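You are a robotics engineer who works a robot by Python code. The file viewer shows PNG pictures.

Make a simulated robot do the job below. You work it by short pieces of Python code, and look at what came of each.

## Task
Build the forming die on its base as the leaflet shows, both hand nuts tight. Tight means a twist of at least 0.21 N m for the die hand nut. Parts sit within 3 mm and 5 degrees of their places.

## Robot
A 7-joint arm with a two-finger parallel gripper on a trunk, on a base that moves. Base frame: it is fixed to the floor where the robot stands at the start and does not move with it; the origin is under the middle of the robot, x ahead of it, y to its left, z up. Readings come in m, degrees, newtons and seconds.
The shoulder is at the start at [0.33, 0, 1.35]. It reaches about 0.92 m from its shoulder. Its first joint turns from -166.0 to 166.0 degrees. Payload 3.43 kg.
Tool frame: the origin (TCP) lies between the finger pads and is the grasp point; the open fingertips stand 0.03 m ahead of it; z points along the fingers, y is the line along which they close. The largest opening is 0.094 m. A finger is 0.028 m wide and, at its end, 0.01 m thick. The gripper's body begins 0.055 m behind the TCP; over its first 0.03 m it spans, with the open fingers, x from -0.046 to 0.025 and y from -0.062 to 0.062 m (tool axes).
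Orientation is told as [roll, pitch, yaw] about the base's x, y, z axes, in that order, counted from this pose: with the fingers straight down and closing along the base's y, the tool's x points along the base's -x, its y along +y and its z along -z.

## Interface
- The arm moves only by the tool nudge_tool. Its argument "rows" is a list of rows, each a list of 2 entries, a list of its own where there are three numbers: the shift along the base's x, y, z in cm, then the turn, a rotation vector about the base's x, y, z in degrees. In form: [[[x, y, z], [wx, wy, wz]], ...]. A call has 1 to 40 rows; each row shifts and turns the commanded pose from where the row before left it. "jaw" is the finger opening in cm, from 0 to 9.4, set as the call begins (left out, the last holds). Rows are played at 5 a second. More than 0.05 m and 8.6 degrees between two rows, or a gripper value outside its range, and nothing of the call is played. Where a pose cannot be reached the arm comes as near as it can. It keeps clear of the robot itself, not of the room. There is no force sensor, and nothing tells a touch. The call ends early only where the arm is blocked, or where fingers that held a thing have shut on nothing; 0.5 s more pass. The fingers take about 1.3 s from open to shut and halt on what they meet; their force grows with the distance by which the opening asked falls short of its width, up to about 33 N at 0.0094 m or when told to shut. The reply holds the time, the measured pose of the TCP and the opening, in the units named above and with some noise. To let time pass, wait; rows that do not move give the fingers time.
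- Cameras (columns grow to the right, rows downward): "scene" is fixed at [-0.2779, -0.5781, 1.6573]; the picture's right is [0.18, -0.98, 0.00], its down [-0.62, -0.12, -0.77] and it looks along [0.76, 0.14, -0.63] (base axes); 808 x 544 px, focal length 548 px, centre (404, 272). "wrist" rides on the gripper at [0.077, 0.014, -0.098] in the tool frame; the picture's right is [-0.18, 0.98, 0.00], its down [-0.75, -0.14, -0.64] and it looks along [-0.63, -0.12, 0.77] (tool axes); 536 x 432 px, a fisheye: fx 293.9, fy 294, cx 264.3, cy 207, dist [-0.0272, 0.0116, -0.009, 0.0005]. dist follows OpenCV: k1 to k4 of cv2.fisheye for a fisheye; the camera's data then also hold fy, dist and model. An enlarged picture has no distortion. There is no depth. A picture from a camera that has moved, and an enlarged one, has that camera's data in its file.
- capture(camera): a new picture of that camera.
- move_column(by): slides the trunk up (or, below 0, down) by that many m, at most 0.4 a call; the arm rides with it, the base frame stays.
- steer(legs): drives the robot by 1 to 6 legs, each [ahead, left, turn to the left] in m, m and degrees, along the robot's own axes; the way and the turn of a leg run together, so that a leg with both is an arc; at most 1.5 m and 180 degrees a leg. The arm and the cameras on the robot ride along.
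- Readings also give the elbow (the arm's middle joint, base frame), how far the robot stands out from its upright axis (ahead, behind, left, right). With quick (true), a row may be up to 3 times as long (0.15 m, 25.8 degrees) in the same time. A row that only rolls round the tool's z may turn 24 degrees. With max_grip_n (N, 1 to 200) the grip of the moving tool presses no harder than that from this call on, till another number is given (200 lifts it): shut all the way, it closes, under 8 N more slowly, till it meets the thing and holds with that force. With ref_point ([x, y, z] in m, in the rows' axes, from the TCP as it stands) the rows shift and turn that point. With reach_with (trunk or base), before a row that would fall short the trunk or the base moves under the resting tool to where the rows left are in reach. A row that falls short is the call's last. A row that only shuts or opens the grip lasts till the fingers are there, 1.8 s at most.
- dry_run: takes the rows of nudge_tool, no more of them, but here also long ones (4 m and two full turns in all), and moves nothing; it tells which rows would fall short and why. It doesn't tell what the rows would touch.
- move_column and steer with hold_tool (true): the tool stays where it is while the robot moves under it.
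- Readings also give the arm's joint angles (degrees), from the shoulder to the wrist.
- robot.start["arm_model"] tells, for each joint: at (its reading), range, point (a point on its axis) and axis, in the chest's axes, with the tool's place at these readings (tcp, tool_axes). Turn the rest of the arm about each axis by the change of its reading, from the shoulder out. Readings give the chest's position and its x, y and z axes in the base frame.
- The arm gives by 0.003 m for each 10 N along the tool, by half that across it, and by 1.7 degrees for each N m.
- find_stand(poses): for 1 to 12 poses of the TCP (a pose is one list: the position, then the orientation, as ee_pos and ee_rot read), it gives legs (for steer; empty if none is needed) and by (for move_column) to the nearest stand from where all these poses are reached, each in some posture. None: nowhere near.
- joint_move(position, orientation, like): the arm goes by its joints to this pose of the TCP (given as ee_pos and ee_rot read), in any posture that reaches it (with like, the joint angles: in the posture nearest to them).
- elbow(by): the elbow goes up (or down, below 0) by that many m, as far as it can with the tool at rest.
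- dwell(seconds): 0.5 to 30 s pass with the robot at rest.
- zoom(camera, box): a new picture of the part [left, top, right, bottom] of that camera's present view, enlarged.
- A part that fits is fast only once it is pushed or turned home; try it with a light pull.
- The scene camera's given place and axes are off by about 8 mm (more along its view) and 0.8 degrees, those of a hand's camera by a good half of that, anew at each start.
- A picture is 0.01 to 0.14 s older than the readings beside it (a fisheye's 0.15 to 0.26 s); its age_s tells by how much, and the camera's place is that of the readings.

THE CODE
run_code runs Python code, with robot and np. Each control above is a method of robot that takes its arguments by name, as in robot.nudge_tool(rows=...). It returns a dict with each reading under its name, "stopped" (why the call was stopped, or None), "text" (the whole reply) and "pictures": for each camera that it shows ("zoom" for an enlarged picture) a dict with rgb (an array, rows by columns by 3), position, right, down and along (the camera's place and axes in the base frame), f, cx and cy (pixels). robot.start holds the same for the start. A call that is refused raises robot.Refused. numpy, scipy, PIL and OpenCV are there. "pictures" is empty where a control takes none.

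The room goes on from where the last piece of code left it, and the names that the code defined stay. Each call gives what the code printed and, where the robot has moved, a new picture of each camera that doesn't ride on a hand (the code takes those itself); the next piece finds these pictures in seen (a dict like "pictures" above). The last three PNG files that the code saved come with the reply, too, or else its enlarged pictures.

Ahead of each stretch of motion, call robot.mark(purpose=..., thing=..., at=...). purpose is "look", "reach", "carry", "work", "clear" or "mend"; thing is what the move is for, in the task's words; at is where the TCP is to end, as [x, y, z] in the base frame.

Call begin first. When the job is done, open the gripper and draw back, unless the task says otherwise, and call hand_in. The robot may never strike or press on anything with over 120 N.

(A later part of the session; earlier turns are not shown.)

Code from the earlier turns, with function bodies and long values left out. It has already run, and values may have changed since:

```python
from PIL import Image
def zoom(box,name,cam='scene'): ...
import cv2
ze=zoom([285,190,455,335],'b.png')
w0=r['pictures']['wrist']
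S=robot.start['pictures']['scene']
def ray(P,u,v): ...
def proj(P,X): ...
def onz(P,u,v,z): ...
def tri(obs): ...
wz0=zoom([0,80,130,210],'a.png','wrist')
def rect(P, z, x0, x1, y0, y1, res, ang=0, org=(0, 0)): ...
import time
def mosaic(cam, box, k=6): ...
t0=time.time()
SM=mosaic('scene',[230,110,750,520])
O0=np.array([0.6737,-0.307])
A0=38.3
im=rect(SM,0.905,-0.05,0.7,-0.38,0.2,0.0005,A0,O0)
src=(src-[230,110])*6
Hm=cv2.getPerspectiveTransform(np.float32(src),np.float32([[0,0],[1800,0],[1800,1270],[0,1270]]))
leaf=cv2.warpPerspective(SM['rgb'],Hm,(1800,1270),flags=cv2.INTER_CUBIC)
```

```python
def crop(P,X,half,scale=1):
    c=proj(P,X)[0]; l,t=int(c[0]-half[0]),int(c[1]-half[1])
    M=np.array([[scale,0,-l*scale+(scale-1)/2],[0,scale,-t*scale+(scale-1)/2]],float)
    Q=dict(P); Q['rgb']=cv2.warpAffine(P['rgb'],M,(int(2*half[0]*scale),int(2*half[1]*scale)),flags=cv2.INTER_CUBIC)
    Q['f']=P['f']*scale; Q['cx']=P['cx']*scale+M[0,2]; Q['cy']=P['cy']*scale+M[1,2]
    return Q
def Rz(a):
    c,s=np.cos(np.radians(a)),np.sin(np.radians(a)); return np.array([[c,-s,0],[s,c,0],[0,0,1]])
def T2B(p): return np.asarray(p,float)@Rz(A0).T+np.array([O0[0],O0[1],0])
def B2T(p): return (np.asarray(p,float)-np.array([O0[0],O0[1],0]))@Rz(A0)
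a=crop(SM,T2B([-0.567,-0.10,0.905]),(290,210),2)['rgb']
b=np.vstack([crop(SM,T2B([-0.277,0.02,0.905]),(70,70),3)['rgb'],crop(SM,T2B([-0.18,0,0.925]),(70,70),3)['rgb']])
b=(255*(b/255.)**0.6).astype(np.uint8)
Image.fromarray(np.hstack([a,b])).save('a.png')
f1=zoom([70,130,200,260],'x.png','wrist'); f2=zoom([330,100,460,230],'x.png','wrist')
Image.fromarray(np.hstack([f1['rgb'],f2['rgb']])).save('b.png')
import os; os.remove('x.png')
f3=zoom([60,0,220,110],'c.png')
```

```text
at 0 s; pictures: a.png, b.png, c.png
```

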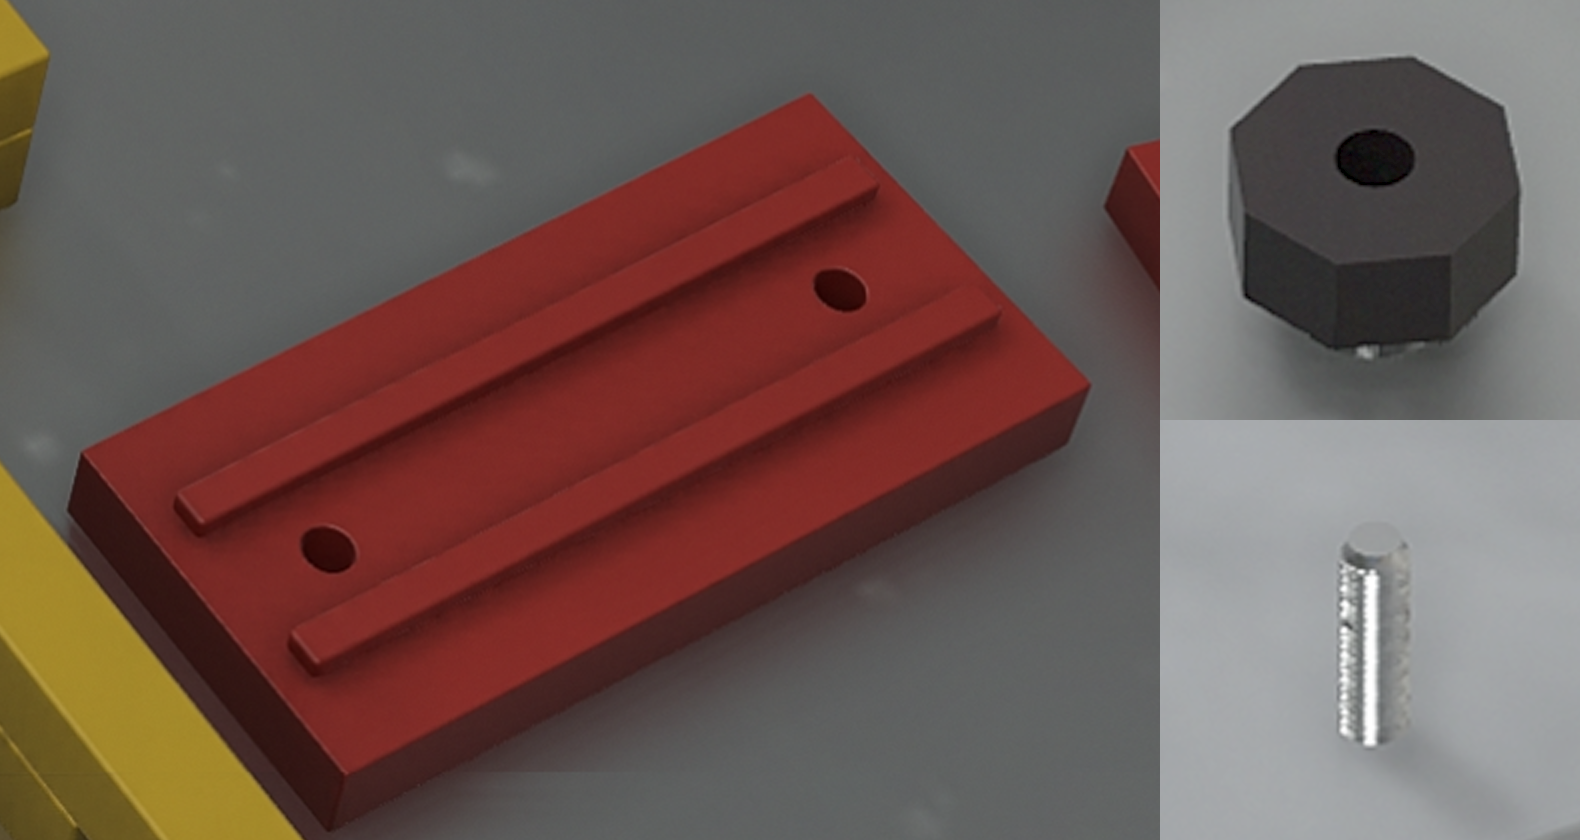

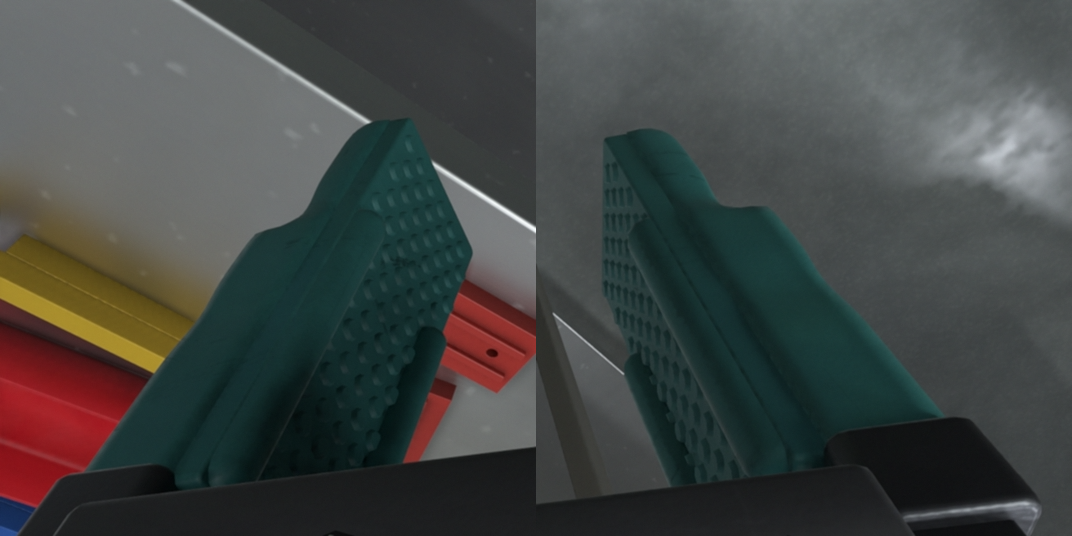

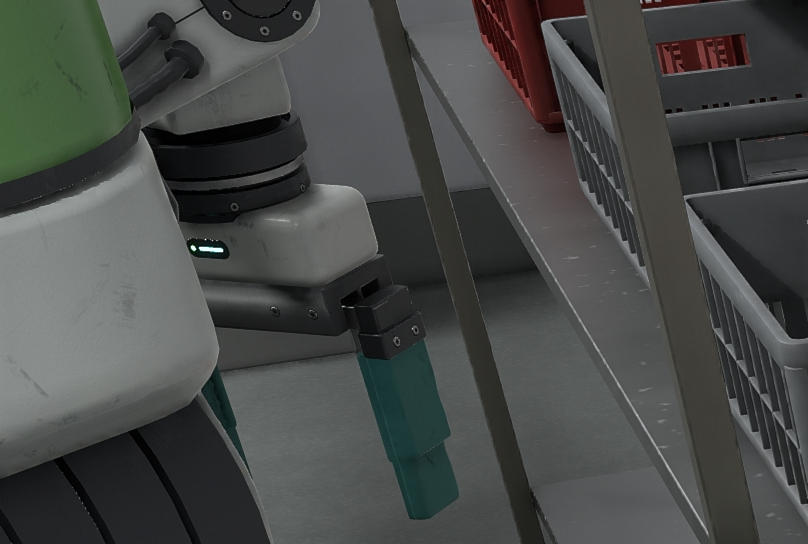

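```python
from scipy.optimize import least_squares
from scipy.spatial.transform import Rotation as Rot
from scipy.ndimage import map_coordinates, gaussian_filter1d
D=dict(pL=.128,pW=.056,pH=.012,ph=.045,pr=.0038,
       rL=.31,rT=.015,rH=.030,rn=.132,rw=.018,rd=.015,
       bL=.194,bT=.015,bH=.030,bn=.074,bw=.018,bd=.015,tW=.032,tL=.065,tH=.008,th=.049,tr=.005,
       nA=.034,nH=.024,nK=.014,nr=.0045,
       BL=.41,BW=.206,BH=.02,u1=.037,u2=.095,u3=.066,v1=.045,v3=.074,su=.181,pinr=.003,pinH=.010,sr=.004,sH=.028)
def seg(a,b,n,m=0.1):
    a=np.array(a,float);b=np.array(b,float);t=np.linspace(m,1-m,n)[:,None]
    return a+(b-a)*t, np.tile((b-a)/np.linalg.norm(b-a),(n,1))
def circ(c,r,n=16):
    a=np.arange(n)*2*np.pi/n
    return np.array(c)+r*np.stack([np.cos(a),np.sin(a),0*a],1), np.stack([-np.sin(a),np.cos(a),0*a],1)
def prism(prof,T,ns):
    E=[]
    for i in range(len(prof)):
        a,b=prof[i],prof[(i+1)%len(prof)]
        for y in(-T/2,T/2): E.append(seg([a[0],y,a[1]],[b[0],y,b[1]],ns[i],0.2 if ns[i]<6 else 0.04))
        E.append(seg([a[0],-T/2,a[1]],[a[0],T/2,a[1]],4 if T<0.03 else 12,0.2 if T<0.03 else 0.06))
    return E
def pins(d):
    return [(su*u,sv*d['v1']) for u in(d['u1'],d['u2']) for su in(-1,1) for sv in(-1,1)]+[(su*d['u3'],sv*d['v3']) for su in(-1,1) for sv in(-1,1)]
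def geom(kind,d,cam=None):
    if kind=='plate':
        L,W,H=d['pL']/2,d['pW'],d['pH']
        E=prism([(-L,0),(L,0),(L,H),(-L,H)],W,[16,3,24,3])+[circ([s*d['ph'],0,H],d['pr']) for s in(-1,1)]
        B=[([-L,-W/2,0],[L,W/2,H])]
    elif kind=='rail':
        L,T,H,n,w,z=d['rL']/2,d['rT'],d['rH'],d['rn'],d['rw']/2,d['rH']-d['rd']
        prof=[(-L,0),(L,0),(L,H),(n+w,H),(n+w,z),(n-w,z),(n-w,H),(w,H),(w,z),(-w,z),(-w,H),(-n+w,H),(-n+w,z),(-n-w,z),(-n-w,H),(-L,H)]
        E=prism(prof,T,[30,5,4,4,4,4,24,4,4,4,24,4,4,4,4,5])
        B=[([-L,-T/2,0],[L,T/2,z])]+[([a,-T/2,0],[b,T/2,H]) for a,b in[(-L,-n-w),(-n+w,-w),(w,n-w),(n+w,L)]]
    elif kind in('bar','end'):
        L,T,H,n,w,z=d['bL']/2,d['bT'],d['bH'],d['bn'],d['bw']/2,d['bd']
        prof=[(-L,H),(L,H),(L,0),(n+w,0),(n+w,z),(n-w,z),(n-w,0),(-n+w,0),(-n+w,z),(-n-w,z),(-n-w,0),(-L,0)]
        E=prism(prof,T,[40,5,3,4,4,4,14,4,4,4,3,5])
        B=[([-L,-T/2,z],[L,T/2,H])]+[([a,-T/2,0],[b,T/2,H]) for a,b in[(-L,-n-w),(-n+w,n-w),(n+w,L)]]
        if kind=='end':
            x,y,h=d['tW']/2,d['tL'],d['tH']
            for zz in(0,h):
                E+=[seg([-x,T/2,zz],[-x,y,zz],8),seg([x,T/2,zz],[x,y,zz],8),seg([-x,y,zz],[x,y,zz],6)]
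            E+=[seg([s*x,y,0],[s*x,y,h],2,.3) for s in(-1,1)]+[circ([0,d['th'],h],d['tr'])]
            B.append(([-x,0,0],[x,y,h]))
    elif kind=='nut':
        R=d['nA']/2/np.cos(np.pi/8);H=d['nH'];z=H-d['nK']
        v=[(R*np.cos(a),R*np.sin(a)) for a in np.pi/8+np.arange(9)*np.pi/4];E=[]
        for i in range(8):
            E+=[seg([*v[i],H],[*v[i+1],H],5,.15),seg([*v[i],z],[*v[i+1],z],5,.15),seg([*v[i],z],[*v[i],H],3,.2)]
        E.append(circ([0,0,H],d['nr'],12))
        B=[('oct',d['nA']/2,z,H)]
    elif kind=='base':   # z=0 is its top
        L,W,H=d['BL']/2,d['BW'],d['BH']
        E=prism([(-L,-H),(L,-H),(L,0),(-L,0)],W,[20,3,40,3])
        B=[([-L,-W/2,-H],[L,W/2,0])]
        for (x,y),r,h,n in[(p,d['pinr'],d['pinH']*.75,4) for p in pins(d)]+[((s*d['su'],0),d['sr'],d['sH']*.9,6) for s in(-1,1)]:
            t=np.array([cam[0]-x,cam[1]-y]);t/=np.linalg.norm(t)
            for s in(-1,1): E.append(seg([x-s*r*t[1],y+s*r*t[0],0],[x-s*r*t[1],y+s*r*t[0],h],n,.15))
    return np.vstack([e[0] for e in E]),np.vstack([e[1] for e in E]),B
def hidden(X,c,B,eps=0.00015):
    h=np.zeros(len(X),bool); dv=c-X
    for b in B:
        if isinstance(b[0],str):
            a=np.arange(8)*np.pi/4
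            N=np.vstack([np.stack([np.cos(a),np.sin(a),0*a],1),[[0,0,1],[0,0,-1]]]); o=np.r_[[b[1]]*8,b[3],-b[2]]-eps
        else:
            N=np.vstack([np.eye(3),-np.eye(3)]); o=np.r_[b[1],-np.array(b[0])]-eps
        den=dv@N.T; num=o-X@N.T; den=np.where(abs(den)<1e-12,1e-12,den); t=num/den
        t0=np.max(np.where(den<0,t,0),1); t1=np.min(np.where(den>0,t,1),1)
        h|=np.maximum(t0,0)<np.minimum(t1,1)
    return h
def edgesearch(P,X,Tn,rng,sig=1.0,thr=2.0):
    p=proj(P,X); q=proj(P,X+Tn*1e-4); t=q-p; t/=np.linalg.norm(t,axis=1)[:,None]+1e-12; n=np.stack([-t[:,1],t[:,0]],1)
    s=np.arange(-rng-3,rng+3.01,0.5); H,W=P['rgb'].shape[:2]
    if 'g' not in P: P['g']=255*(P['rgb'].astype(np.float32)/255)**0.7
    pr=0
    for k in(-2,-1,0,1,2):
        xy=p[:,None]+n[:,None]*s[None,:,None]+t[:,None]*k
        pr=pr+cv2.remap(P['g'],xy[...,0].astype(np.float32),xy[...,1].astype(np.float32),cv2.INTER_LINEAR)/5
    g=np.linalg.norm(gaussian_filter1d(pr,sig*2,axis=1,order=1),axis=2)*2
    pk=np.zeros_like(g); pk[:,1:-1]=np.where((g[:,1:-1]>=g[:,2:])&(g[:,1:-1]>=g[:,:-2]),g[:,1:-1],0)
    sc=np.sqrt(pk)*np.exp(-0.5*(s/rng)**2)*(abs(s)<=rng)*(pk>thr)
    i=np.clip(sc.argmax(1),1,len(s)-2); r=np.arange(len(p))
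    a,b,c=g[r,i-1],g[r,i],g[r,i+1]; off=s[i]+0.25*(a-c)/np.minimum(a-2*b+c,-1e-6)
    m=rng+4
    ok=(sc.max(1)>0)&(p[:,0]>m)&(p[:,0]<W-m)&(p[:,1]>m)&(p[:,1]<H-m)&(pr.sum(2).min(1)>0)
    return p+n*off[:,None],n,ok,np.minimum(b/8,1)
def pose(x,y,z,yaw,rx=0,ry=0):
    M=np.eye(4); M[:3,:3]=Rz(yaw)@Rot.from_rotvec(np.radians([rx,ry,0])).as_matrix(); M[:3,3]=[x,y,z]; return M
def ap(M,X): return np.asarray(X,float)@M[:3,:3].T+M[:3,3]
inv=np.linalg.inv
def model_pts(P,kind,M,d,others=()):
    c=ap(inv(M),P['position']); X,Tn,B=geom(kind,d,c); vis=~hidden(X,c,B); Xw=ap(M,X)
    for k2,M2 in others:
        c2=ap(inv(M2),P['position']); B2=k2 if isinstance(k2,list) else geom(k2,d,c2)[2]
        vis&=~hidden(ap(inv(M2),Xw),c2,B2,-0.0003 if k2!='base' else 0.001)
    vis&=((Xw-P['position'])@P['along']>0.02)
    return Xw,Tn@M[:3,:3].T,vis,X
def draw(P,items,d=None,others=(),im=None):
    im=P['rgb'].copy() if im is None else im
    for i,(k,M) in enumerate(items):
        Xw,_,vis,_=model_pts(P,k,M,d or D,list(others)+[o for j,o in enumerate(items) if j!=i])
        for p in proj(P,Xw[vis]):
            if abs(p).max()<1e4: cv2.circle(im,(int(round(p[0]*8)),int(round(p[1]*8))),8,(0,255,0),-1,cv2.LINE_AA,3)
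    return im
def fromrect(c,r,u0,z):
    X=T2B([u0+c*.0005,0.2-r*.0005,0.905]); o=SM['position']; return o+(X-o)*(z-o[2])/(X[2]-o[2])
ZT=0.89
parts={}
for n,k,c,r_,u0,h,yaw in[('P3','plate',366,602,-.75,.012,90),('P4','plate',283,907,-.75,.012,76.7),('P1','plate',1070,267.5,-.05,.012,0.4),('P2','plate',1132,506,-.05,.012,100),
   ('R1','rail',647,222,-.75,.03,0.2),('R2','rail',703,996,-.05,.03,-0.8),('M','bar',880,520,-.05,.03,-1.8),('E1','end',479,437,-.75,.03,0),('E2','end',732,538,-.75,.03,178.3),
   ('N1','nut',960,368,-.75,.024,-20),('N2','nut',299,836,-.05,.024,-18),('B','base',1513,405,-.75,.02,0.1)]:
    X=fromrect(c,r_,u0,ZT+h); parts[n]=[k,np.array([X[0],X[1],ZT+(0.02 if k=='base' else 0),yaw+A0])]
im=draw(SM,[(k,pose(*p)) for k,p in parts.values()])
Image.fromarray(im[1150:2400,800:2900]).save('a.png'); Image.fromarray(im[150:1350,100:1400]).save('b.png')
```

```text
at 0 s; pictures: b.png
```

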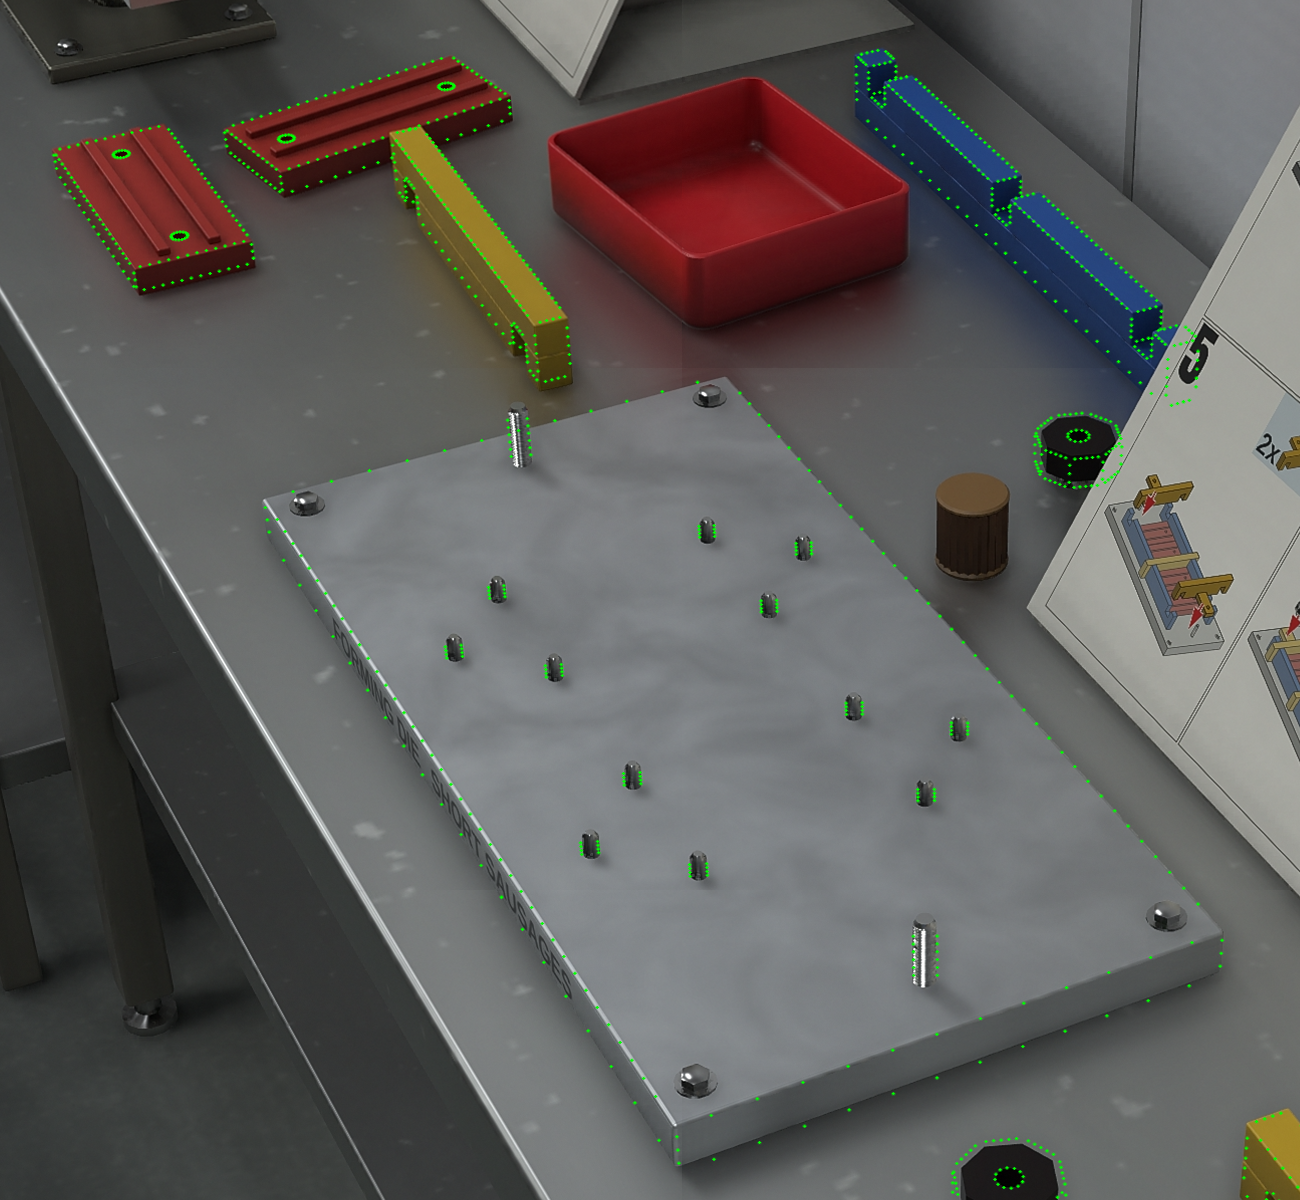

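```python
def camadj(P,rv,dt=(0,0,0)):
    R=Rot.from_rotvec(rv).as_matrix(); Q=dict(P)
    for k in('right','down','along'): Q[k]=R@P[k]
    Q['position']=P['position']+np.array(dt); return Q
SM['g']=255*(SM['rgb'].astype(np.float32)/255)**0.7
D.update(BH=.018,nA=.032,rH=.032,bH=.032,rd=.016,bd=.016)
dk=[k for k in D if k not in('pinH','sH')]
names=list(parts)
def unpack(x):
    d=dict(D); d.update(zip(dk,x[:len(dk)])); o=len(dk)
    P=camadj(SM,[x[o],x[o+1],0]); o+=2
    Ms={n:pose(x[o+3*i],x[o+3*i+1],ZT+(d['BH'] if n=='B' else 0),x[o+3*i+2]*500) for i,n in enumerate(names)}
    return d,P,Ms
x=np.r_[[D[k] for k in dk],0,0,np.concatenate([[parts[n][1][0],parts[n][1][1],parts[n][1][3]/500] for n in names])]
x0=x.copy()
for rng in(8,5,3,3):
    d,P,Ms=unpack(x); obs={}
    for n in names:
        Xw,Tn,vis,_=model_pts(P,parts[n][0],Ms[n],d,[(parts[m][0],Ms[m]) for m in names if m!=n])
        q,nn,ok,w=edgesearch(P,Xw,Tn,rng); obs[n]=(q,nn,ok&vis,w)
    def res(x):
        d,P,Ms=unpack(x); r=[]
        for n in names:
            q,nn,ok,w=obs[n]; X=geom(parts[n][0],d,ap(inv(Ms[n]),P['position']))[0]
            r.append(((proj(P,ap(Ms[n],X[ok]))-q[ok])*nn[ok]).sum(1)*w[ok])
        r.append((x-x0)[:len(dk)]*100)
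        return np.concatenate(r)
    s=least_squares(res,x,loss='soft_l1',f_scale=0.5,x_scale=0.001,max_nfev=12); x=s.x
    print(rng,np.median(abs(s.fun)))
d,P,Ms=unpack(x)
print({k:round(v*1000,2) for k,v in d.items()}); print(np.degrees(x[len(dk):len(dk)+2]))
for n in names: print(n,B2T(Ms[n][:3,3]),round(np.degrees(np.arctan2(Ms[n][1,0],Ms[n][0,0]))-A0,2))
im=draw(P,[(parts[n][0],Ms[n]) for n in names],d)
Image.fromarray(im[1200:2380,820:2300]).save('a.png')
```

```text
Traceback (most recent call last):
  File "code12", line 29, in <module>
    s=least_squares(res,x,loss='soft_l1',f_scale=0.5,x_scale=0.001,max_nfev=12); x=s.x
  File "code12", line 26, in res
    r.append(((proj(P,ap(Ms[n],X[ok]))-q[ok])*nn[ok]).sum(1)*w[ok])
                               ~^^^^
IndexError: boolean index did not match indexed array along axis 0; size of axis is 332 but size of corresponding boolean axis is 236
at 0 s; pictures: none, as the robot has not moved
```

```python
def gn(res,x,it=4,c=1.0,h=1e-6,nq=0):
    # robust Gauss-Newton; last nq residuals are quadratic priors
    x=np.array(x,float)
    for i in range(it):
        r=res(x); J=np.empty((len(r),len(x)))
        for j in range(len(x)):
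            y=x.copy(); y[j]+=h; J[:,j]=(res(y)-r)/h
        dx=np.zeros(len(x))
        for k in range(12):
            e=r+J@dx; cc=c*max(1,4-k*0.5) if i==0 else c
            w=1/(1+(e/cc)**2)
            if nq: w[-nq:]=1
            H=J.T@(J*w[:,None]); dx=-np.linalg.solve(H+1e-6*np.eye(len(x)),J.T@(w*r))
        x=x+dx
    return x,res(x),np.linalg.inv(H+1e-6*np.eye(len(x)))
x=x0.copy()
for rng in(8,5,3,3):
    d,P,Ms=unpack(x); obs={}
    for n in names:
        Xw,Tn,vis,_=model_pts(P,parts[n][0],Ms[n],d,[(parts[m][0],Ms[m]) for m in names if m!=n])
        q,nn,ok,w=edgesearch(P,Xw,Tn,rng); obs[n]=(q,nn,ok&vis,w)
    x,r_,C=gn(res,x,2,0.7,nq=len(dk))
    print(rng,np.median(abs(r_)))
d,P,Ms=unpack(x)
print({k:round(float(v)*1000,2) for k,v in d.items()}); print(np.degrees(x[len(dk):len(dk)+2]))
def yawof(M): return np.degrees(np.arctan2(M[1,0],M[0,0]))
for n in names: print(n,B2T(Ms[n][:3,3]),round(yawof(Ms[n])-A0,2))
im=draw(P,[(parts[n][0],Ms[n]) for n in names],d)
Image.fromarray(im[1200:2380,820:2300]).save('a.png')
```

```text
8 0.1653732390803757
5 0.15127603578601406
3 0.15038659035675658
3 0.15155992397807933
{'pL': 129.21, 'pW': 55.45, 'pH': 13.52, 'ph': 44.81, 'pr': 3.44, 'rL': 308.19, 'rT': 15.65, 'rH': 33.13, 'rn': 130.37, 'rw': 17.61, 'rd': 16.73, 'bL': 194.77, 'bT': 15.61, 'bH': 32.89, 'bn': 73.66, 'bw': 17.48, 'bd': 17.14, 'tW': 31.69, 'tL': 64.61, 'tH': 9.41, 'th': 48.82, 'tr': 5.0, 'nA': 29.28, 'nH': 23.87, 'nK': 12.85, 'nr': 4.15, 'BL': 406.93, 'BW': 207.8, 'BH': 18.34, 'u1': 36.6, 'u2': 93.73, 'u3': 65.61, 'v1': 44.8, 'v3': 73.7, 'su': 178.22, 'pinr': 2.91, 'pinH': 10.0, 'sr': 3.49, 'sH': 28.0}
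[-0.5497 -0.0894]
P3 [-0.5688 -0.1102  0.89  ] 90.35
P4 [-0.6101 -0.2645  0.89  ] 76.92
P1 [0.4766 0.061  0.89  ] 0.72
P2 [ 0.5088 -0.0588  0.89  ] 100.91
R1 [-0.4417  0.0898  0.89  ] 0.3
R2 [ 0.2687 -0.288   0.89  ] -0.49
M [ 0.3506 -0.0541  0.89  ] -1.68
E1 [-0.5233 -0.0163  0.89  ] 0.13
E2 [-0.3994 -0.0654  0.89  ] -181.5
N1 [-0.2812  0.0138  0.89  ] -20.6
N2 [ 0.0844 -0.2177  0.89  ] -18.37
B [-0.003  -0.0065  0.9083] 0.25
at 0 s; pictures: a.png
```

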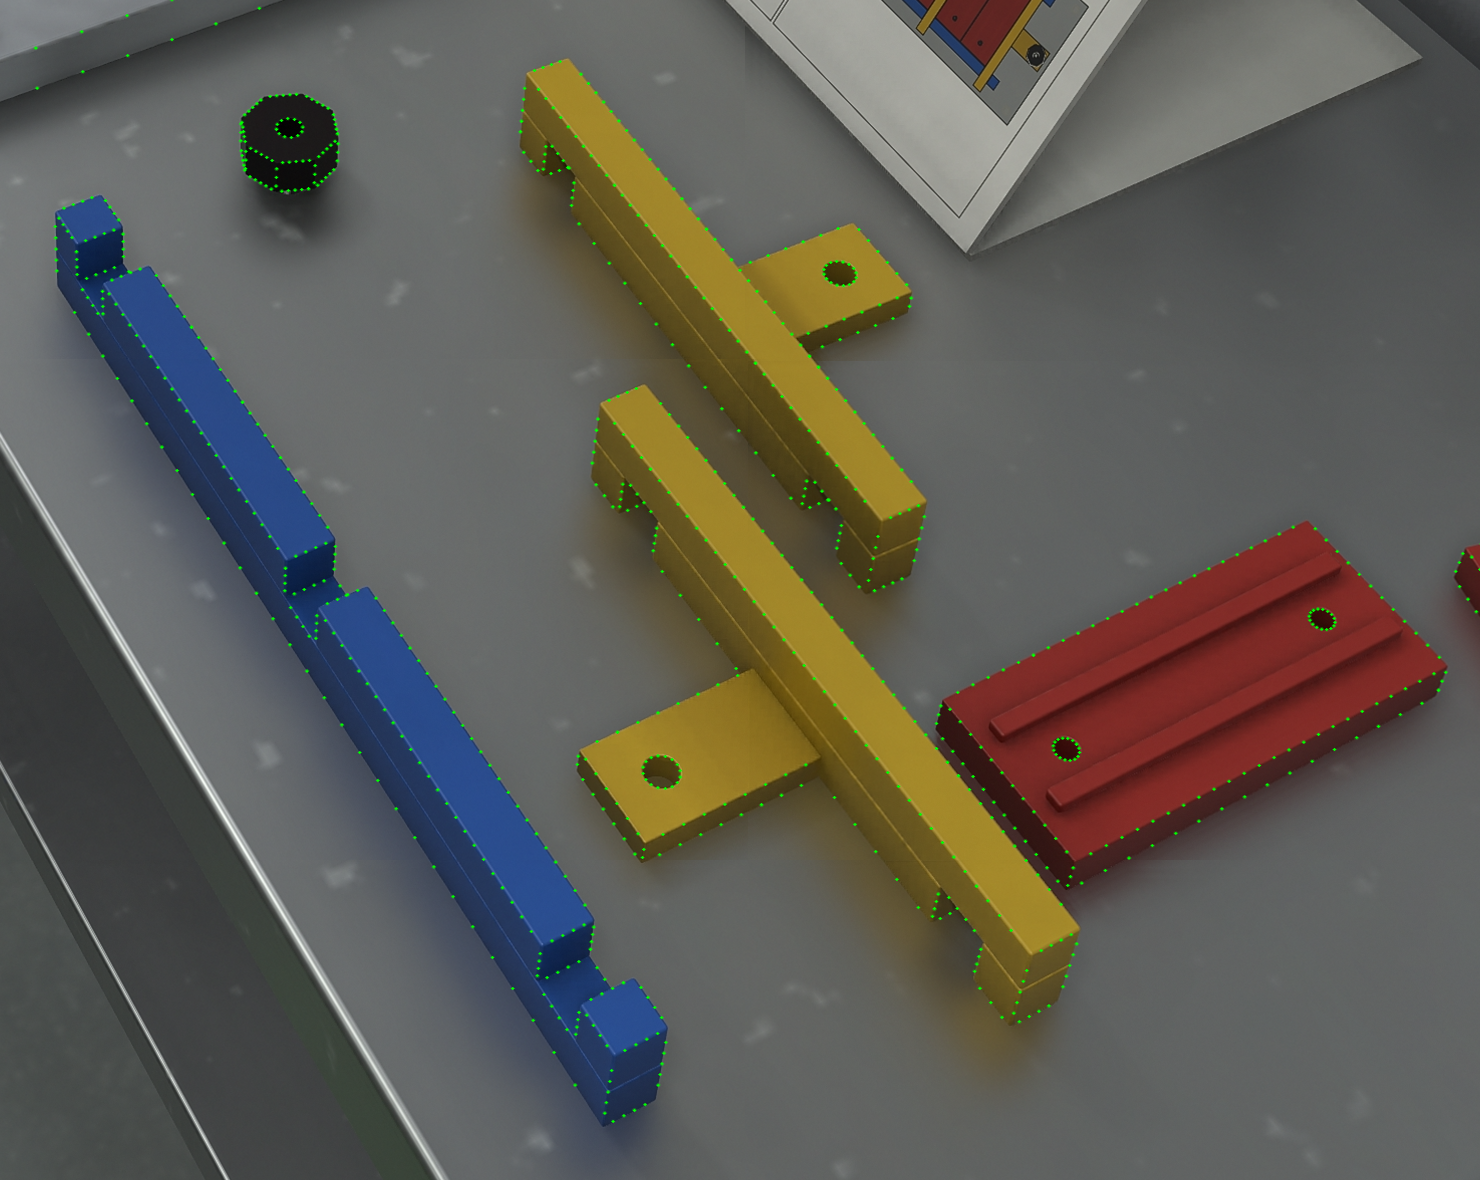

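```python
D.update({k:float(v) for k,v in d.items()}); RV0=np.r_[x[len(dk):len(dk)+2],0]; Ms0=Ms; D0=dict(D)
Sc=camadj(S,RV0)
# leaflets
for nm,bl,br,tl,tr_ in[('die',(418,236),(529,350),(480,122),(622,215)),('pick',(296,102),(343.5,150),(330,19),(386,55))]:
    a,b=B2T(onz(Sc,*bl,ZT)),B2T(onz(Sc,*br,ZT)); out=[a,b]
    for p,u in((tl,a[0]),(tr_,b[0])):
        o,dv=ray(Sc,*p); o=B2T(o); dv=dv@Rz(A0); out.append(o+dv*(u-o[0])/dv[0])
    print(nm,np.array(out))
print('table rear corner',B2T(onz(Sc,738,430,ZT)),'front',B2T(onz(Sc,461,542,ZT)),B2T(onz(Sc,206,116,ZT)))
print('cork',B2T(onz(Sc,409,228,ZT)))
# wall seam: vertical line seen by both cameras
o1,d1=ray(Sc,438,100); o2,d2=ray(w0,30,320)
t=np.linalg.solve(np.array([d1[:2],-d2[:2]]).T,(o2-o1)[:2]); print('seam',B2T(o1+d1*t[0]))
AM=robot.start['arm_model']
def fk(q):
    M=np.eye(4); pts=[]
    for i in range(7):
        p=np.array(AM['point'][i]); a=np.array(AM['axis'][i]); a/=np.linalg.norm(a)
        pts.append(ap(M,p)); R=Rot.from_rotvec(a*np.radians(q[i]-AM['at'][i])).as_matrix()
        E=np.eye(4); E[:3,:3]=R; E[:3,3]=p-R@p; M=M@E
    T=np.eye(4); T[:3,:3]=np.array(AM['tool_axes']).T; T[:3,3]=AM['tcp']
    return M@T,np.array(pts)
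def tp(u,v,z,yt): return [*map(float,T2B([u,v,z])),0,0,float((yt+A0+180)%360-180)]
PA=[tp(.477,.061,.925,0),tp(.509,-.059,.925,101),tp(.095,0,.94,90),tp(.27,-.288,.94,0),tp(.35,-.054,.94,0),tp(-.095,0,1.0,90)]
PB=[tp(-.569,-.11,.925,90),tp(-.61,-.2645,.925,77),tp(-.44,.09,.94,0),tp(.13,0,1.0,90)]
for L in(PA,PB,PA+PB): print(robot.find_stand(poses=L)['text'])
z_=zoom([0,400,215,544],'a.png'); z_=zoom([0,0,300,200],'b.png')
```

```text
die [[ 0.016  -0.1569  0.89  ]
 [-0.4023 -0.1663  0.89  ]
 [ 0.016  -0.3048  1.1499]
 [-0.4023 -0.3111  1.1506]]
pick [[ 0.9235 -0.163   0.89  ]
 [ 0.5091 -0.1705  0.89  ]
 [ 0.9235 -0.3127  1.1486]
 [ 0.5091 -0.317   1.1501]]
table rear corner [-0.7021 -0.3634  0.89  ] front [-0.6462  0.139   0.89  ] [0.943  0.1457 0.89  ]
cork [ 0.0554 -0.1534  0.89  ]
seam [ 0.3072 -0.3724  1.0825]
legs: [[0.3, -0.075, 0.0]]
by: 0.0
legs: [[0.0, -0.375, 0.0]]
by: 0.0
legs: None
by: None
at 0 s; pictures: scene, a.png, b.png
```

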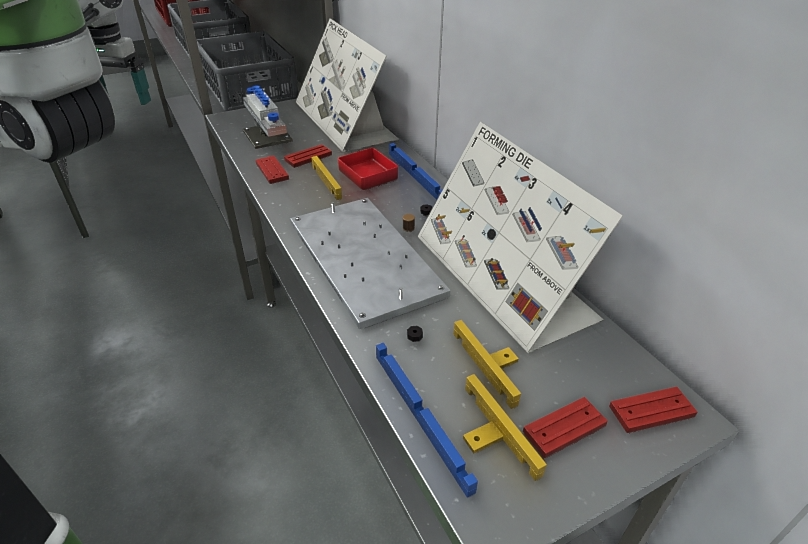

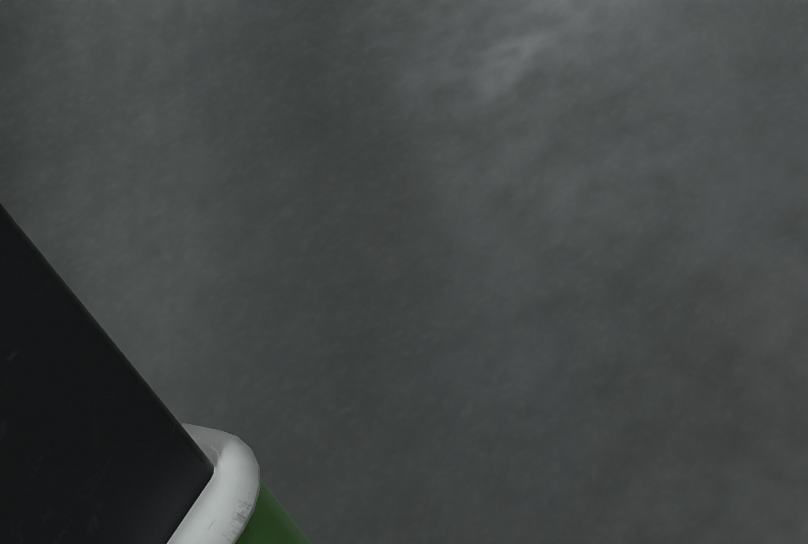

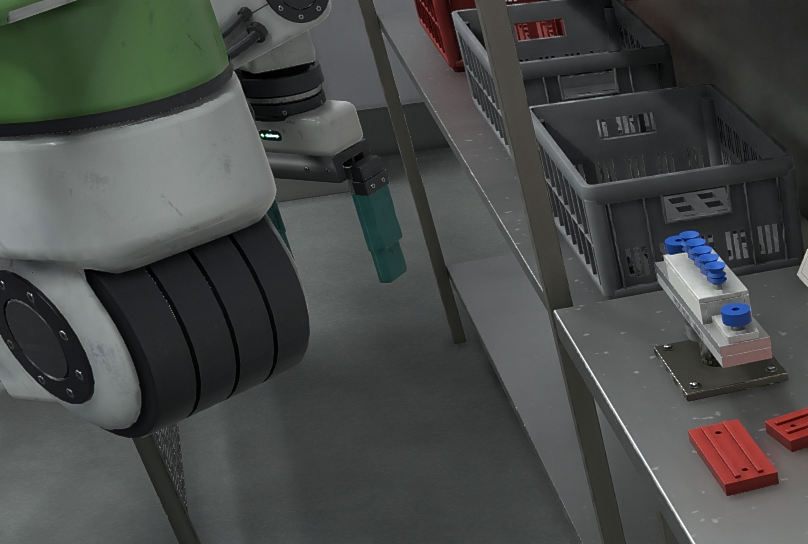

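```python
def leg_to(sh_uv,head_t,cur_xy,cur_head):
    h=head_t+A0; o=T2B([*sh_uv,0])[:2]-0.33*np.array([np.cos(np.radians(h)),np.sin(np.radians(h))])
    dl=Rz(-cur_head)[:2,:2]@(o-np.array(cur_xy)); th=np.radians(h-cur_head)
    V=np.eye(2) if abs(th)<1e-6 else np.array([[np.sin(th),-(1-np.cos(th))],[1-np.cos(th),np.sin(th)]])/th
    return [*map(float,np.linalg.solve(V,dl)),float(h-cur_head)]
leg=leg_to((-0.25,0.25),-70,(0,0),0); print(leg)
robot.mark(purpose='reach',thing='red plate of the forming die',at=[*map(float,T2B([-.569,-.11,.924]))])
r=robot.steer(legs=[leg]); print(r['text']); print(B2T(r['ee_pos']),B2T(r['chest position']))
r1=robot.capture(camera='wrist'); w1=r1['pictures']['wrist']; print(r1.keys()); print({k:v for k,v in w1.items() if k!='rgb'})
Image.fromarray(w1['rgb']).resize((1072,864),Image.LANCZOS).save('a.png')
```

```text
[0.06626773361734016, -0.07841576575288856, -31.700000000000003]
t: 2.1
ee_pos: [0.8505, -0.2975, 1.1878]
ee_rot: [0.0, 0.0, -32.0]
grip_width: 0.0939
joint angles: [-72.5, 79.5, 73.9, 107.9, 95.4, 108.4, 146.9]
elbow: [0.6274, -0.055, 1.2927]
trunk travel left (down, up): [-0.545, 0.065]
robot x, y, heading: [0.0463, -0.0928, -32.0]
stands out: [0.842, 0.45, 0.417, 0.345]
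chest position: [0.3237, -0.2666, 1.3488]
chest axes: [[0.8483, -0.5295, -0.0002], [0.5295, 0.8483, 0.0], [0.0002, -0.0001, 1.0]]
[ 0.1446 -0.1021  1.1878] [-0.2496  0.2486  1.3488]
dict_keys(['stopped', 'text', 'taken', 'pictures'])
{'position': array([ 0.7918, -0.246 ,  1.2845]), 'right': array([0.6772, 0.7358, 0.0007]), 'down': array([ 0.5643, -0.5199,  0.6413]), 'along': array([ 0.4723, -0.4339, -0.7673]), 'f': 293.9, 'cx': 264.3, 'cy': 207.0, 'fy': 294.0, 'dist': array([-0.0272,  0.0116, -0.009 ,  0.0005]), 'model': 'fisheye', 'age_s': 0.247}
at 2 s; pictures: scene, a.png
```

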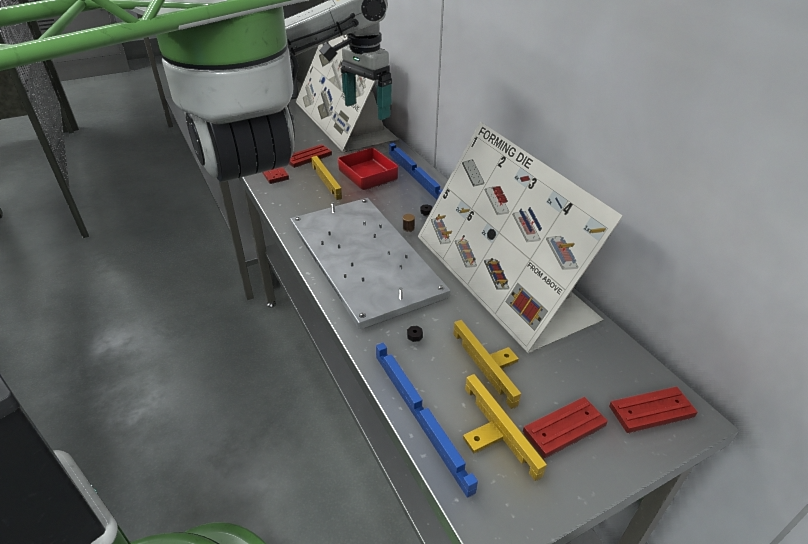

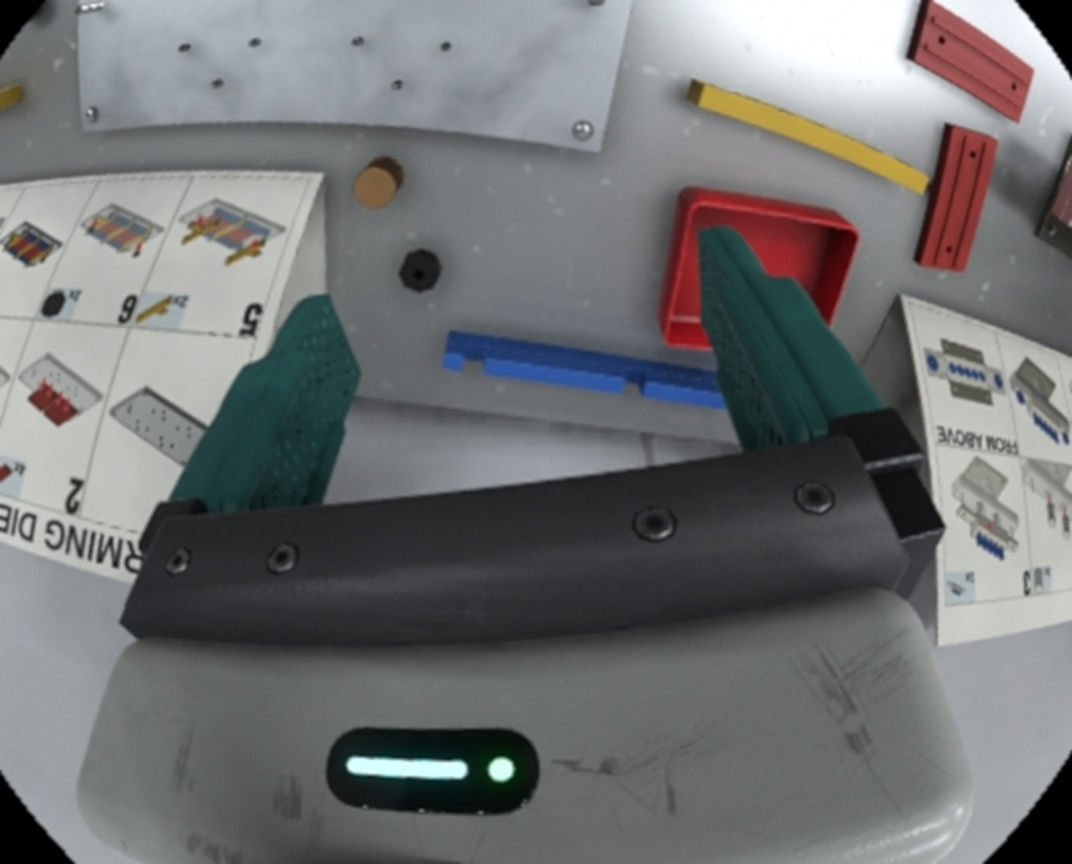

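```python
for i in range(6):
    rr=robot.capture(camera='wrist'); w=rr['pictures']['wrist']; print(w['position'],w['right'],w['along'],w['age_s'],rr['text'])
for box in([0,0,180,180],[180,0,360,180],[356,0,536,180],[200,60,290,150]):
    z=robot.zoom(camera='wrist',box=box)['pictures']['zoom']; print(z['position'],z['f'],z['cx'],z['cy'],z['rgb'].shape)
z_=zoom([300,0,440,130],'a.png')
```

```text
[ 0.7918 -0.246   1.2845] [0.6772 0.7358 0.0007] [ 0.4723 -0.4339 -0.7673] 0.247 taken
[ 0.7918 -0.246   1.2845] [0.6772 0.7358 0.0007] [ 0.4723 -0.4339 -0.7673] 0.247 taken
[ 0.7918 -0.246   1.2845] [0.6772 0.7358 0.0007] [ 0.4723 -0.4339 -0.7673] 0.247 taken
[ 0.7918 -0.246   1.2845] [0.6772 0.7358 0.0007] [ 0.4723 -0.4339 -0.7673] 0.247 taken
[ 0.7918 -0.246   1.2845] [0.6772 0.7358 0.0007] [ 0.4723 -0.4339 -0.7673] 0.247 taken
[ 0.7918 -0.246   1.2845] [0.6772 0.7358 0.0007] [ 0.4723 -0.4339 -0.7673] 0.247 taken
[ 0.7918 -0.246   1.2845] 261.5 560.7 560.7 (536, 536, 3)
[ 0.7918 -0.246   1.2845] 654.8 249.9 596.3 (536, 536, 3)
[ 0.7918 -0.246   1.2845] 261.6 -25.2 560.8 (536, 536, 3)
[ 0.7918 -0.246   1.2845] 1468.8 377.3 825.0 (536, 536, 3)
at 2 s; pictures: a.png
```

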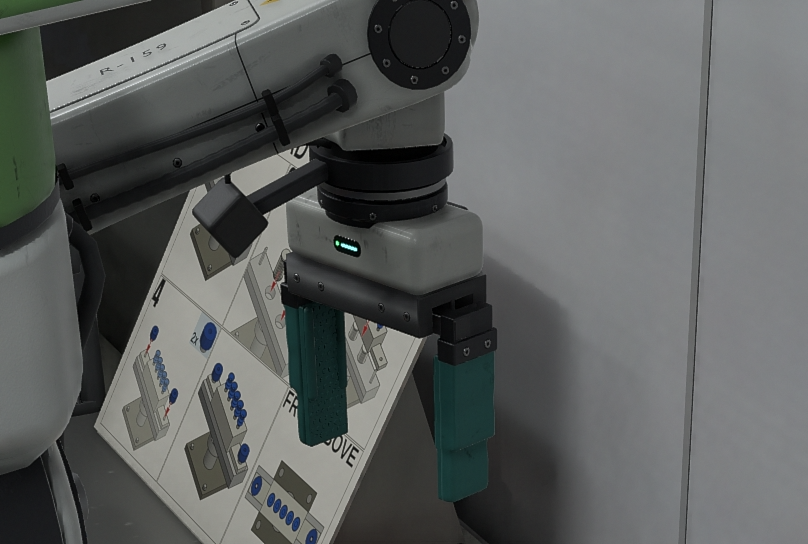

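```python
K=1.0045
D=dict(pL=.130,pW=.056,pH=.014,ph=.045,pr=.0035,rL=.31,rT=.016,rH=.034,rn=.131,rw=.0174,rd=.017,
       bL=.196,bT=.016,bH=.034,bn=.074,bw=.0174,bd=.0175,tW=.032,tL=.065,tH=.010,th=.049,tr=.005,
       nA=.0295,nH=.024,nK=.013,nr=.0042,BL=.409,BW=.2085,BH=.0185,u1=.037,u2=.094,u3=.0655,v1=.045,v3=.074,su=.180,pinr=.003,pinH=.010,sr=.0038,sH=.028)
def orth(R): U,_,Vt=np.linalg.svd(R); return U@Vt
def camM(P):
    M=np.eye(4); M[:3,:3]=orth(np.array([P['right'],P['down'],P['along']]).T); M[:3,3]=P['position']; return M
def setcam(P,M):
    P['right'],P['down'],P['along'],P['position']=M[:3,0],M[:3,1],M[:3,2],M[:3,3]; return P
R0=np.diag([-1.,1,-1])
def eeM(r):
    M=np.eye(4); M[:3,:3]=Rot.from_euler('xyz',r['ee_rot'],degrees=True).as_matrix()@R0; M[:3,3]=r['ee_pos']; return M
def dM(x):
    M=np.eye(4); M[:3,:3]=Rot.from_rotvec(x[3:6]).as_matrix(); M[:3,3]=x[:3]; return M
def lg(M): return np.r_[M[:3,3],Rot.from_matrix(M[:3,:3]).as_rotvec()]
def pr(M): x=lg(M); return np.round(np.r_[x[:3]*1000,np.degrees(x[3:])],2)
print(inv(eeM(robot.start))@camM(w0)); print(inv(eeM(r))@camM(w1))
HN=inv(eeM(r))@camM(w1); HN[:3,:3]=orth(HN[:3,:3]+(inv(eeM(robot.start))@camM(w0))[:3,:3]); HN[:3,3]=[.077,.014,-.098]
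HE=HN.copy()
def view(r,boxes=None):
    T=[]
    if boxes is None: boxes=[[x,y,x+100,y+100] for y in(0,85,165) for x in(0,88,175,262,349,436)]
    for b in boxes:
        z=robot.zoom(camera='wrist',box=b)['pictures']['zoom']; z['box']=b; T.append(z)
    full=robot.capture(camera='wrist')['pictures']['wrist']
    return dict(tiles=T,full=full,given=camM(full),ee=eeM(r),jaw=r['grip_width'],M=camM(full)@inv(HN)@HE,r=r)
def gripB(w,m=0.002):
    B=[([-.046,-.062,-.12],[.026,.062,-.054])]
    for lo,hi in(([-.0145-m,w/2-m,-.06],[.0145+m,w/2+.011+m,.030+m]),([-.016-m,w/2-m,-.06],[.016+m,w/2+.017+m,.008+m])):
        B+=[(lo,hi),([lo[0],-hi[1],lo[2]],[hi[0],-lo[1],hi[2]])]
    return B
def measure(V,items,use,d,mm):
    # edge points of the named items in all tiles; search range in mm
    out={n:[] for n in use}
    for n in use:
        P=setcam(V['tiles'][0],V['M']); k,M=items[n]
        oth=[o for m_,o in items.items() if m_!=n]+([(gripB(V['jaw']),V['M']@inv(HE))] if 'jaw' in V else V.get('occ',[]))
        Xw,Tn,vis,_=model_pts(P,k,M,d,oth); I=np.where(vis)[0]
        if len(I)==0: continue
        for P in V['tiles']:
            setcam(P,V['M']); p=proj(P,Xw[I]); H,W=P['rgb'].shape[:2]
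            J=I[(p[:,0]>0)&(p[:,0]<W)&(p[:,1]>0)&(p[:,1]<H)]
            if len(J)==0: continue
            dep=np.median((Xw[J]-P['position'])@P['along'])
            q,nn,ok,w=edgesearch(P,Xw[J],Tn[J],int(np.clip(mm*1e-3*P['f']/dep,2,40)),sig=1.2,thr=1.5)
            if ok.any(): out[n].append((J[ok],(q[ok]-[P['cx']-.5,P['cy']-.5])/P['f'],nn[ok],w[ok]*P['f']))
    return {n:[np.concatenate(a) for a in zip(*o)] for n,o in out.items() if o}
def eres(Mc,k,M,d,ob):
    A=inv(Mc)@M; X=geom(k,d,inv(A)[:3,3])[0]; c=ap(A,X[ob[0]])
    return ((c[:,:2]/c[:,2:]-ob[1])*ob[2]).sum(1)*ob[3]
def fitcam(V,items,use,mms=(6,3,1.5,0.8),d=None):
    d=d or D
    for mm in mms:
        ob=measure(V,items,use,d,mm)
        x,r_,C=gn(lambda x:np.concatenate([eres(V['M']@dM(x),*items[n],d,ob[n]) for n in ob]),np.zeros(6),2,max(0.8,mm*0.7))
        V['M']=V['M']@dM(x)
    print('fitcam',{n:len(o[0]) for n,o in ob.items()},'med',round(np.median(abs(r_)),2))
def pano(V,X,half,f=1500,items=None,d=None,up=None):
    # virtual pinhole picture looking at X, from the tiles
    M=V['M']; a=np.array(X)-M[:3,3]; a/=np.linalg.norm(a); rt=M[:3,0] if up is None else np.array(up,float); rt=rt-a*(a@rt); rt/=np.linalg.norm(rt)
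    Q=dict(position=M[:3,3],right=rt,down=np.cross(a,rt),along=a,f=f,cx=half[0],cy=half[1])
    u,v=np.meshgrid(np.arange(2*half[0]),np.arange(2*half[1]))
    Xs=(M[:3,3]+a+((u-half[0])/f)[...,None]*rt+((v-half[1])/f)[...,None]*Q['down']).reshape(-1,3)
    im=np.zeros(u.shape+(3,),np.uint8)
    for P in ([V['full']] if 'full' in V else [])+sorted(V['tiles'],key=lambda P:P['f']):
        setcam(P,M); p=(proj(P,Xs)-.5).astype(np.float32).reshape(u.shape+(2,)); H,W=P['rgb'].shape[:2]
        m=(p[...,0]>1)&(p[...,0]<W-2)&(p[...,1]>1)&(p[...,1]<H-2)
        if m.any():
            w=cv2.remap(P['rgb'],p[...,0],p[...,1],cv2.INTER_CUBIC); m&=w.sum(2)>0; im[m]=w[m]
    Q['rgb']=im
    if items: Q['ov']=draw(Q,list(items.values()),d,[(gripB(V['jaw']),M@inv(HE))] if 'jaw' in V else [])
    return Q
W={}
for n in names:
    M=Ms0[n].copy(); M[:3,3]=S['position']+(M[:3,3]-S['position'])*K; W[n]=(parts[n][0],M)
V1=view(r)
fitcam(V1,W,['B','M','P1','P2','R2','N2'],(10,10,5,2,1))
print(pr(inv(V1['given'])@V1['M']),V1['M'][:3,3]-V1['given'][:3,3])
Q=pano(V1,T2B([.17,-.13,.9]),(750,400),750,W,up=Rz(A0)[:,0]); Image.fromarray(Q['ov']).save('a.png')
```

```text
[[-0.1853 -0.7539 -0.6303  0.0773]
 [ 0.9827 -0.1434 -0.1173  0.0136]
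 [-0.0019 -0.6411  0.7675 -0.0983]
 [ 0.      0.      0.      1.    ]]
[[-0.1844 -0.754  -0.6304  0.0771]
 [ 0.9829 -0.1419 -0.1177  0.0126]
 [-0.0007 -0.6413  0.7673 -0.0967]
 [ 0.      0.      0.      1.    ]]
fitcam {'B': 243, 'M': 297, 'P1': 33, 'P2': 172, 'R2': 238, 'N2': 23} med 0.86
[ 26.41  -7.25 -11.31  -1.67  -1.51  -1.33] [0.0085 0.0281 0.004 ]
at 2 s; pictures: a.png
```

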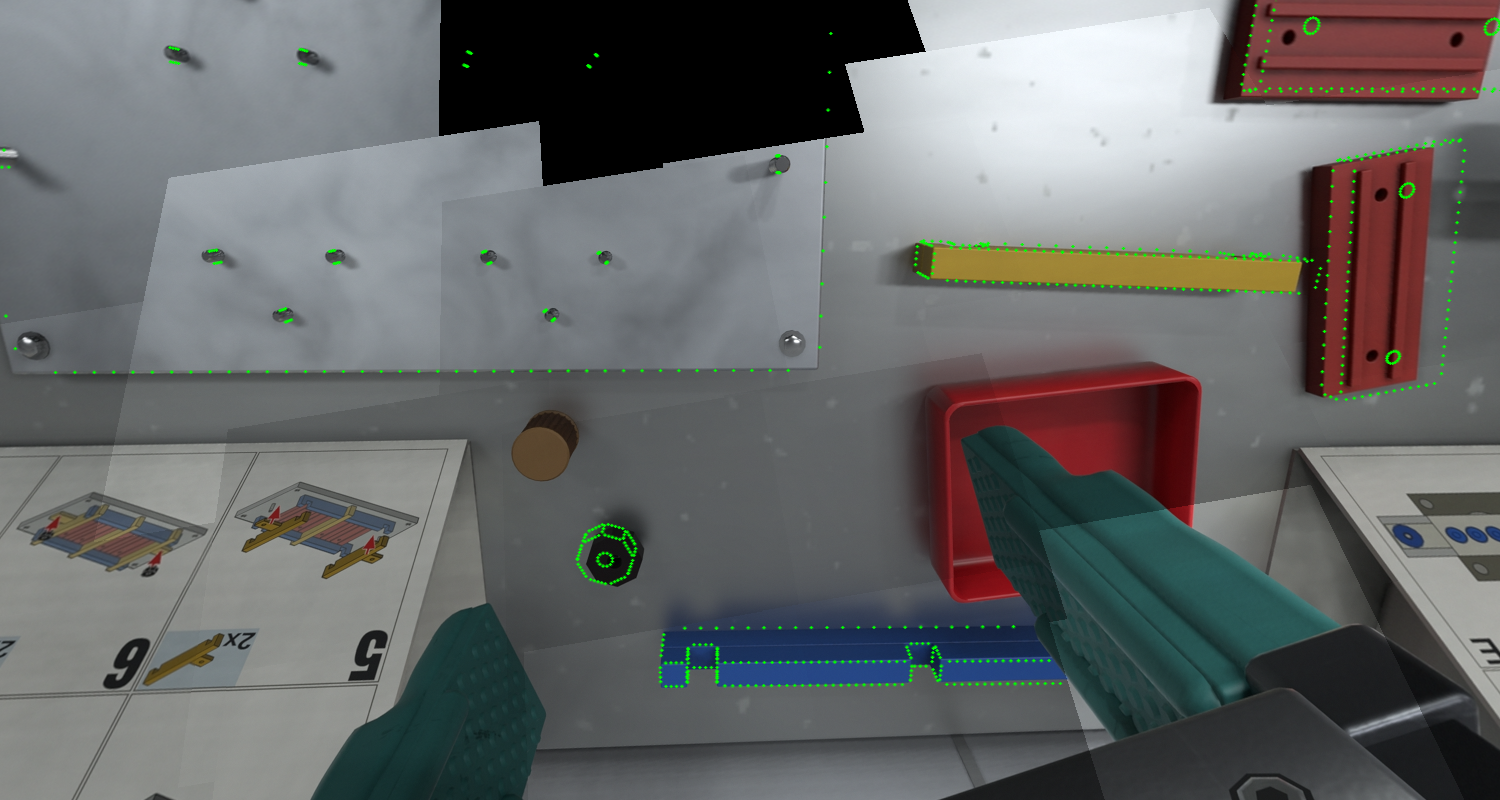

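```python
def initcam(V,Q,pairs):
    Mi=inv(V['M']); ds=[Mi[:3,:3]@ray(Q,*p)[1] for X,p in pairs]; Xs=np.array([X for X,p in pairs])
    def f(x):
        c=ap(inv(V['M']@dM(x)),Xs); return ((c/np.linalg.norm(c,axis=1)[:,None]-ds)*1000).ravel()
    x,r_,_=gn(f,np.zeros(6),6,3.0); V['M']=V['M']@dM(x); print(abs(r_).max())
pairs=[(ap(W['P2'][1],[.045,0,.014]),(1381,194)),(ap(W['P2'][1],[-.045,0,.014]),(1372,356)),(ap(W['P1'][1],[-.045,0,.014]),(1288,37)),(ap(W['P1'][1],[.045,0,.014]),(1456,39)),
 (ap(W['B'][1],[.2045,-.104,0]),(818,368)),(ap(W['B'][1],[.18,0,.028]),(778,165)),(ap(W['B'][1],[-.094,-.045,.005]),(213,256)),(ap(W['B'][1],[-.094,.045,.005]),(176,54)),(ap(W['R2'][1],[-.155,-.008,.034]),(661,686))]
initcam(V1,Q,pairs)
fitcam(V1,W,['B','M','P1','P2','R2'],(2,1,1))
print(pr(inv(V1['given'])@V1['M']),V1['M'][:3,3]-V1['given'][:3,3])
Q=pano(V1,T2B([.17,-.13,.9]),(750,400),750,W,up=Rz(A0)[:,0]); Image.fromarray(Q['ov']).save('a.png')
```

```text
4.379885981260615
fitcam {'B': 254, 'M': 348, 'P1': 164, 'P2': 247, 'R2': 291} med 0.54
[ 13.84   3.61 -11.63  -0.37  -0.03  -0.43] [0.0059 0.0134 0.0112]
at 2 s; pictures: a.png
```

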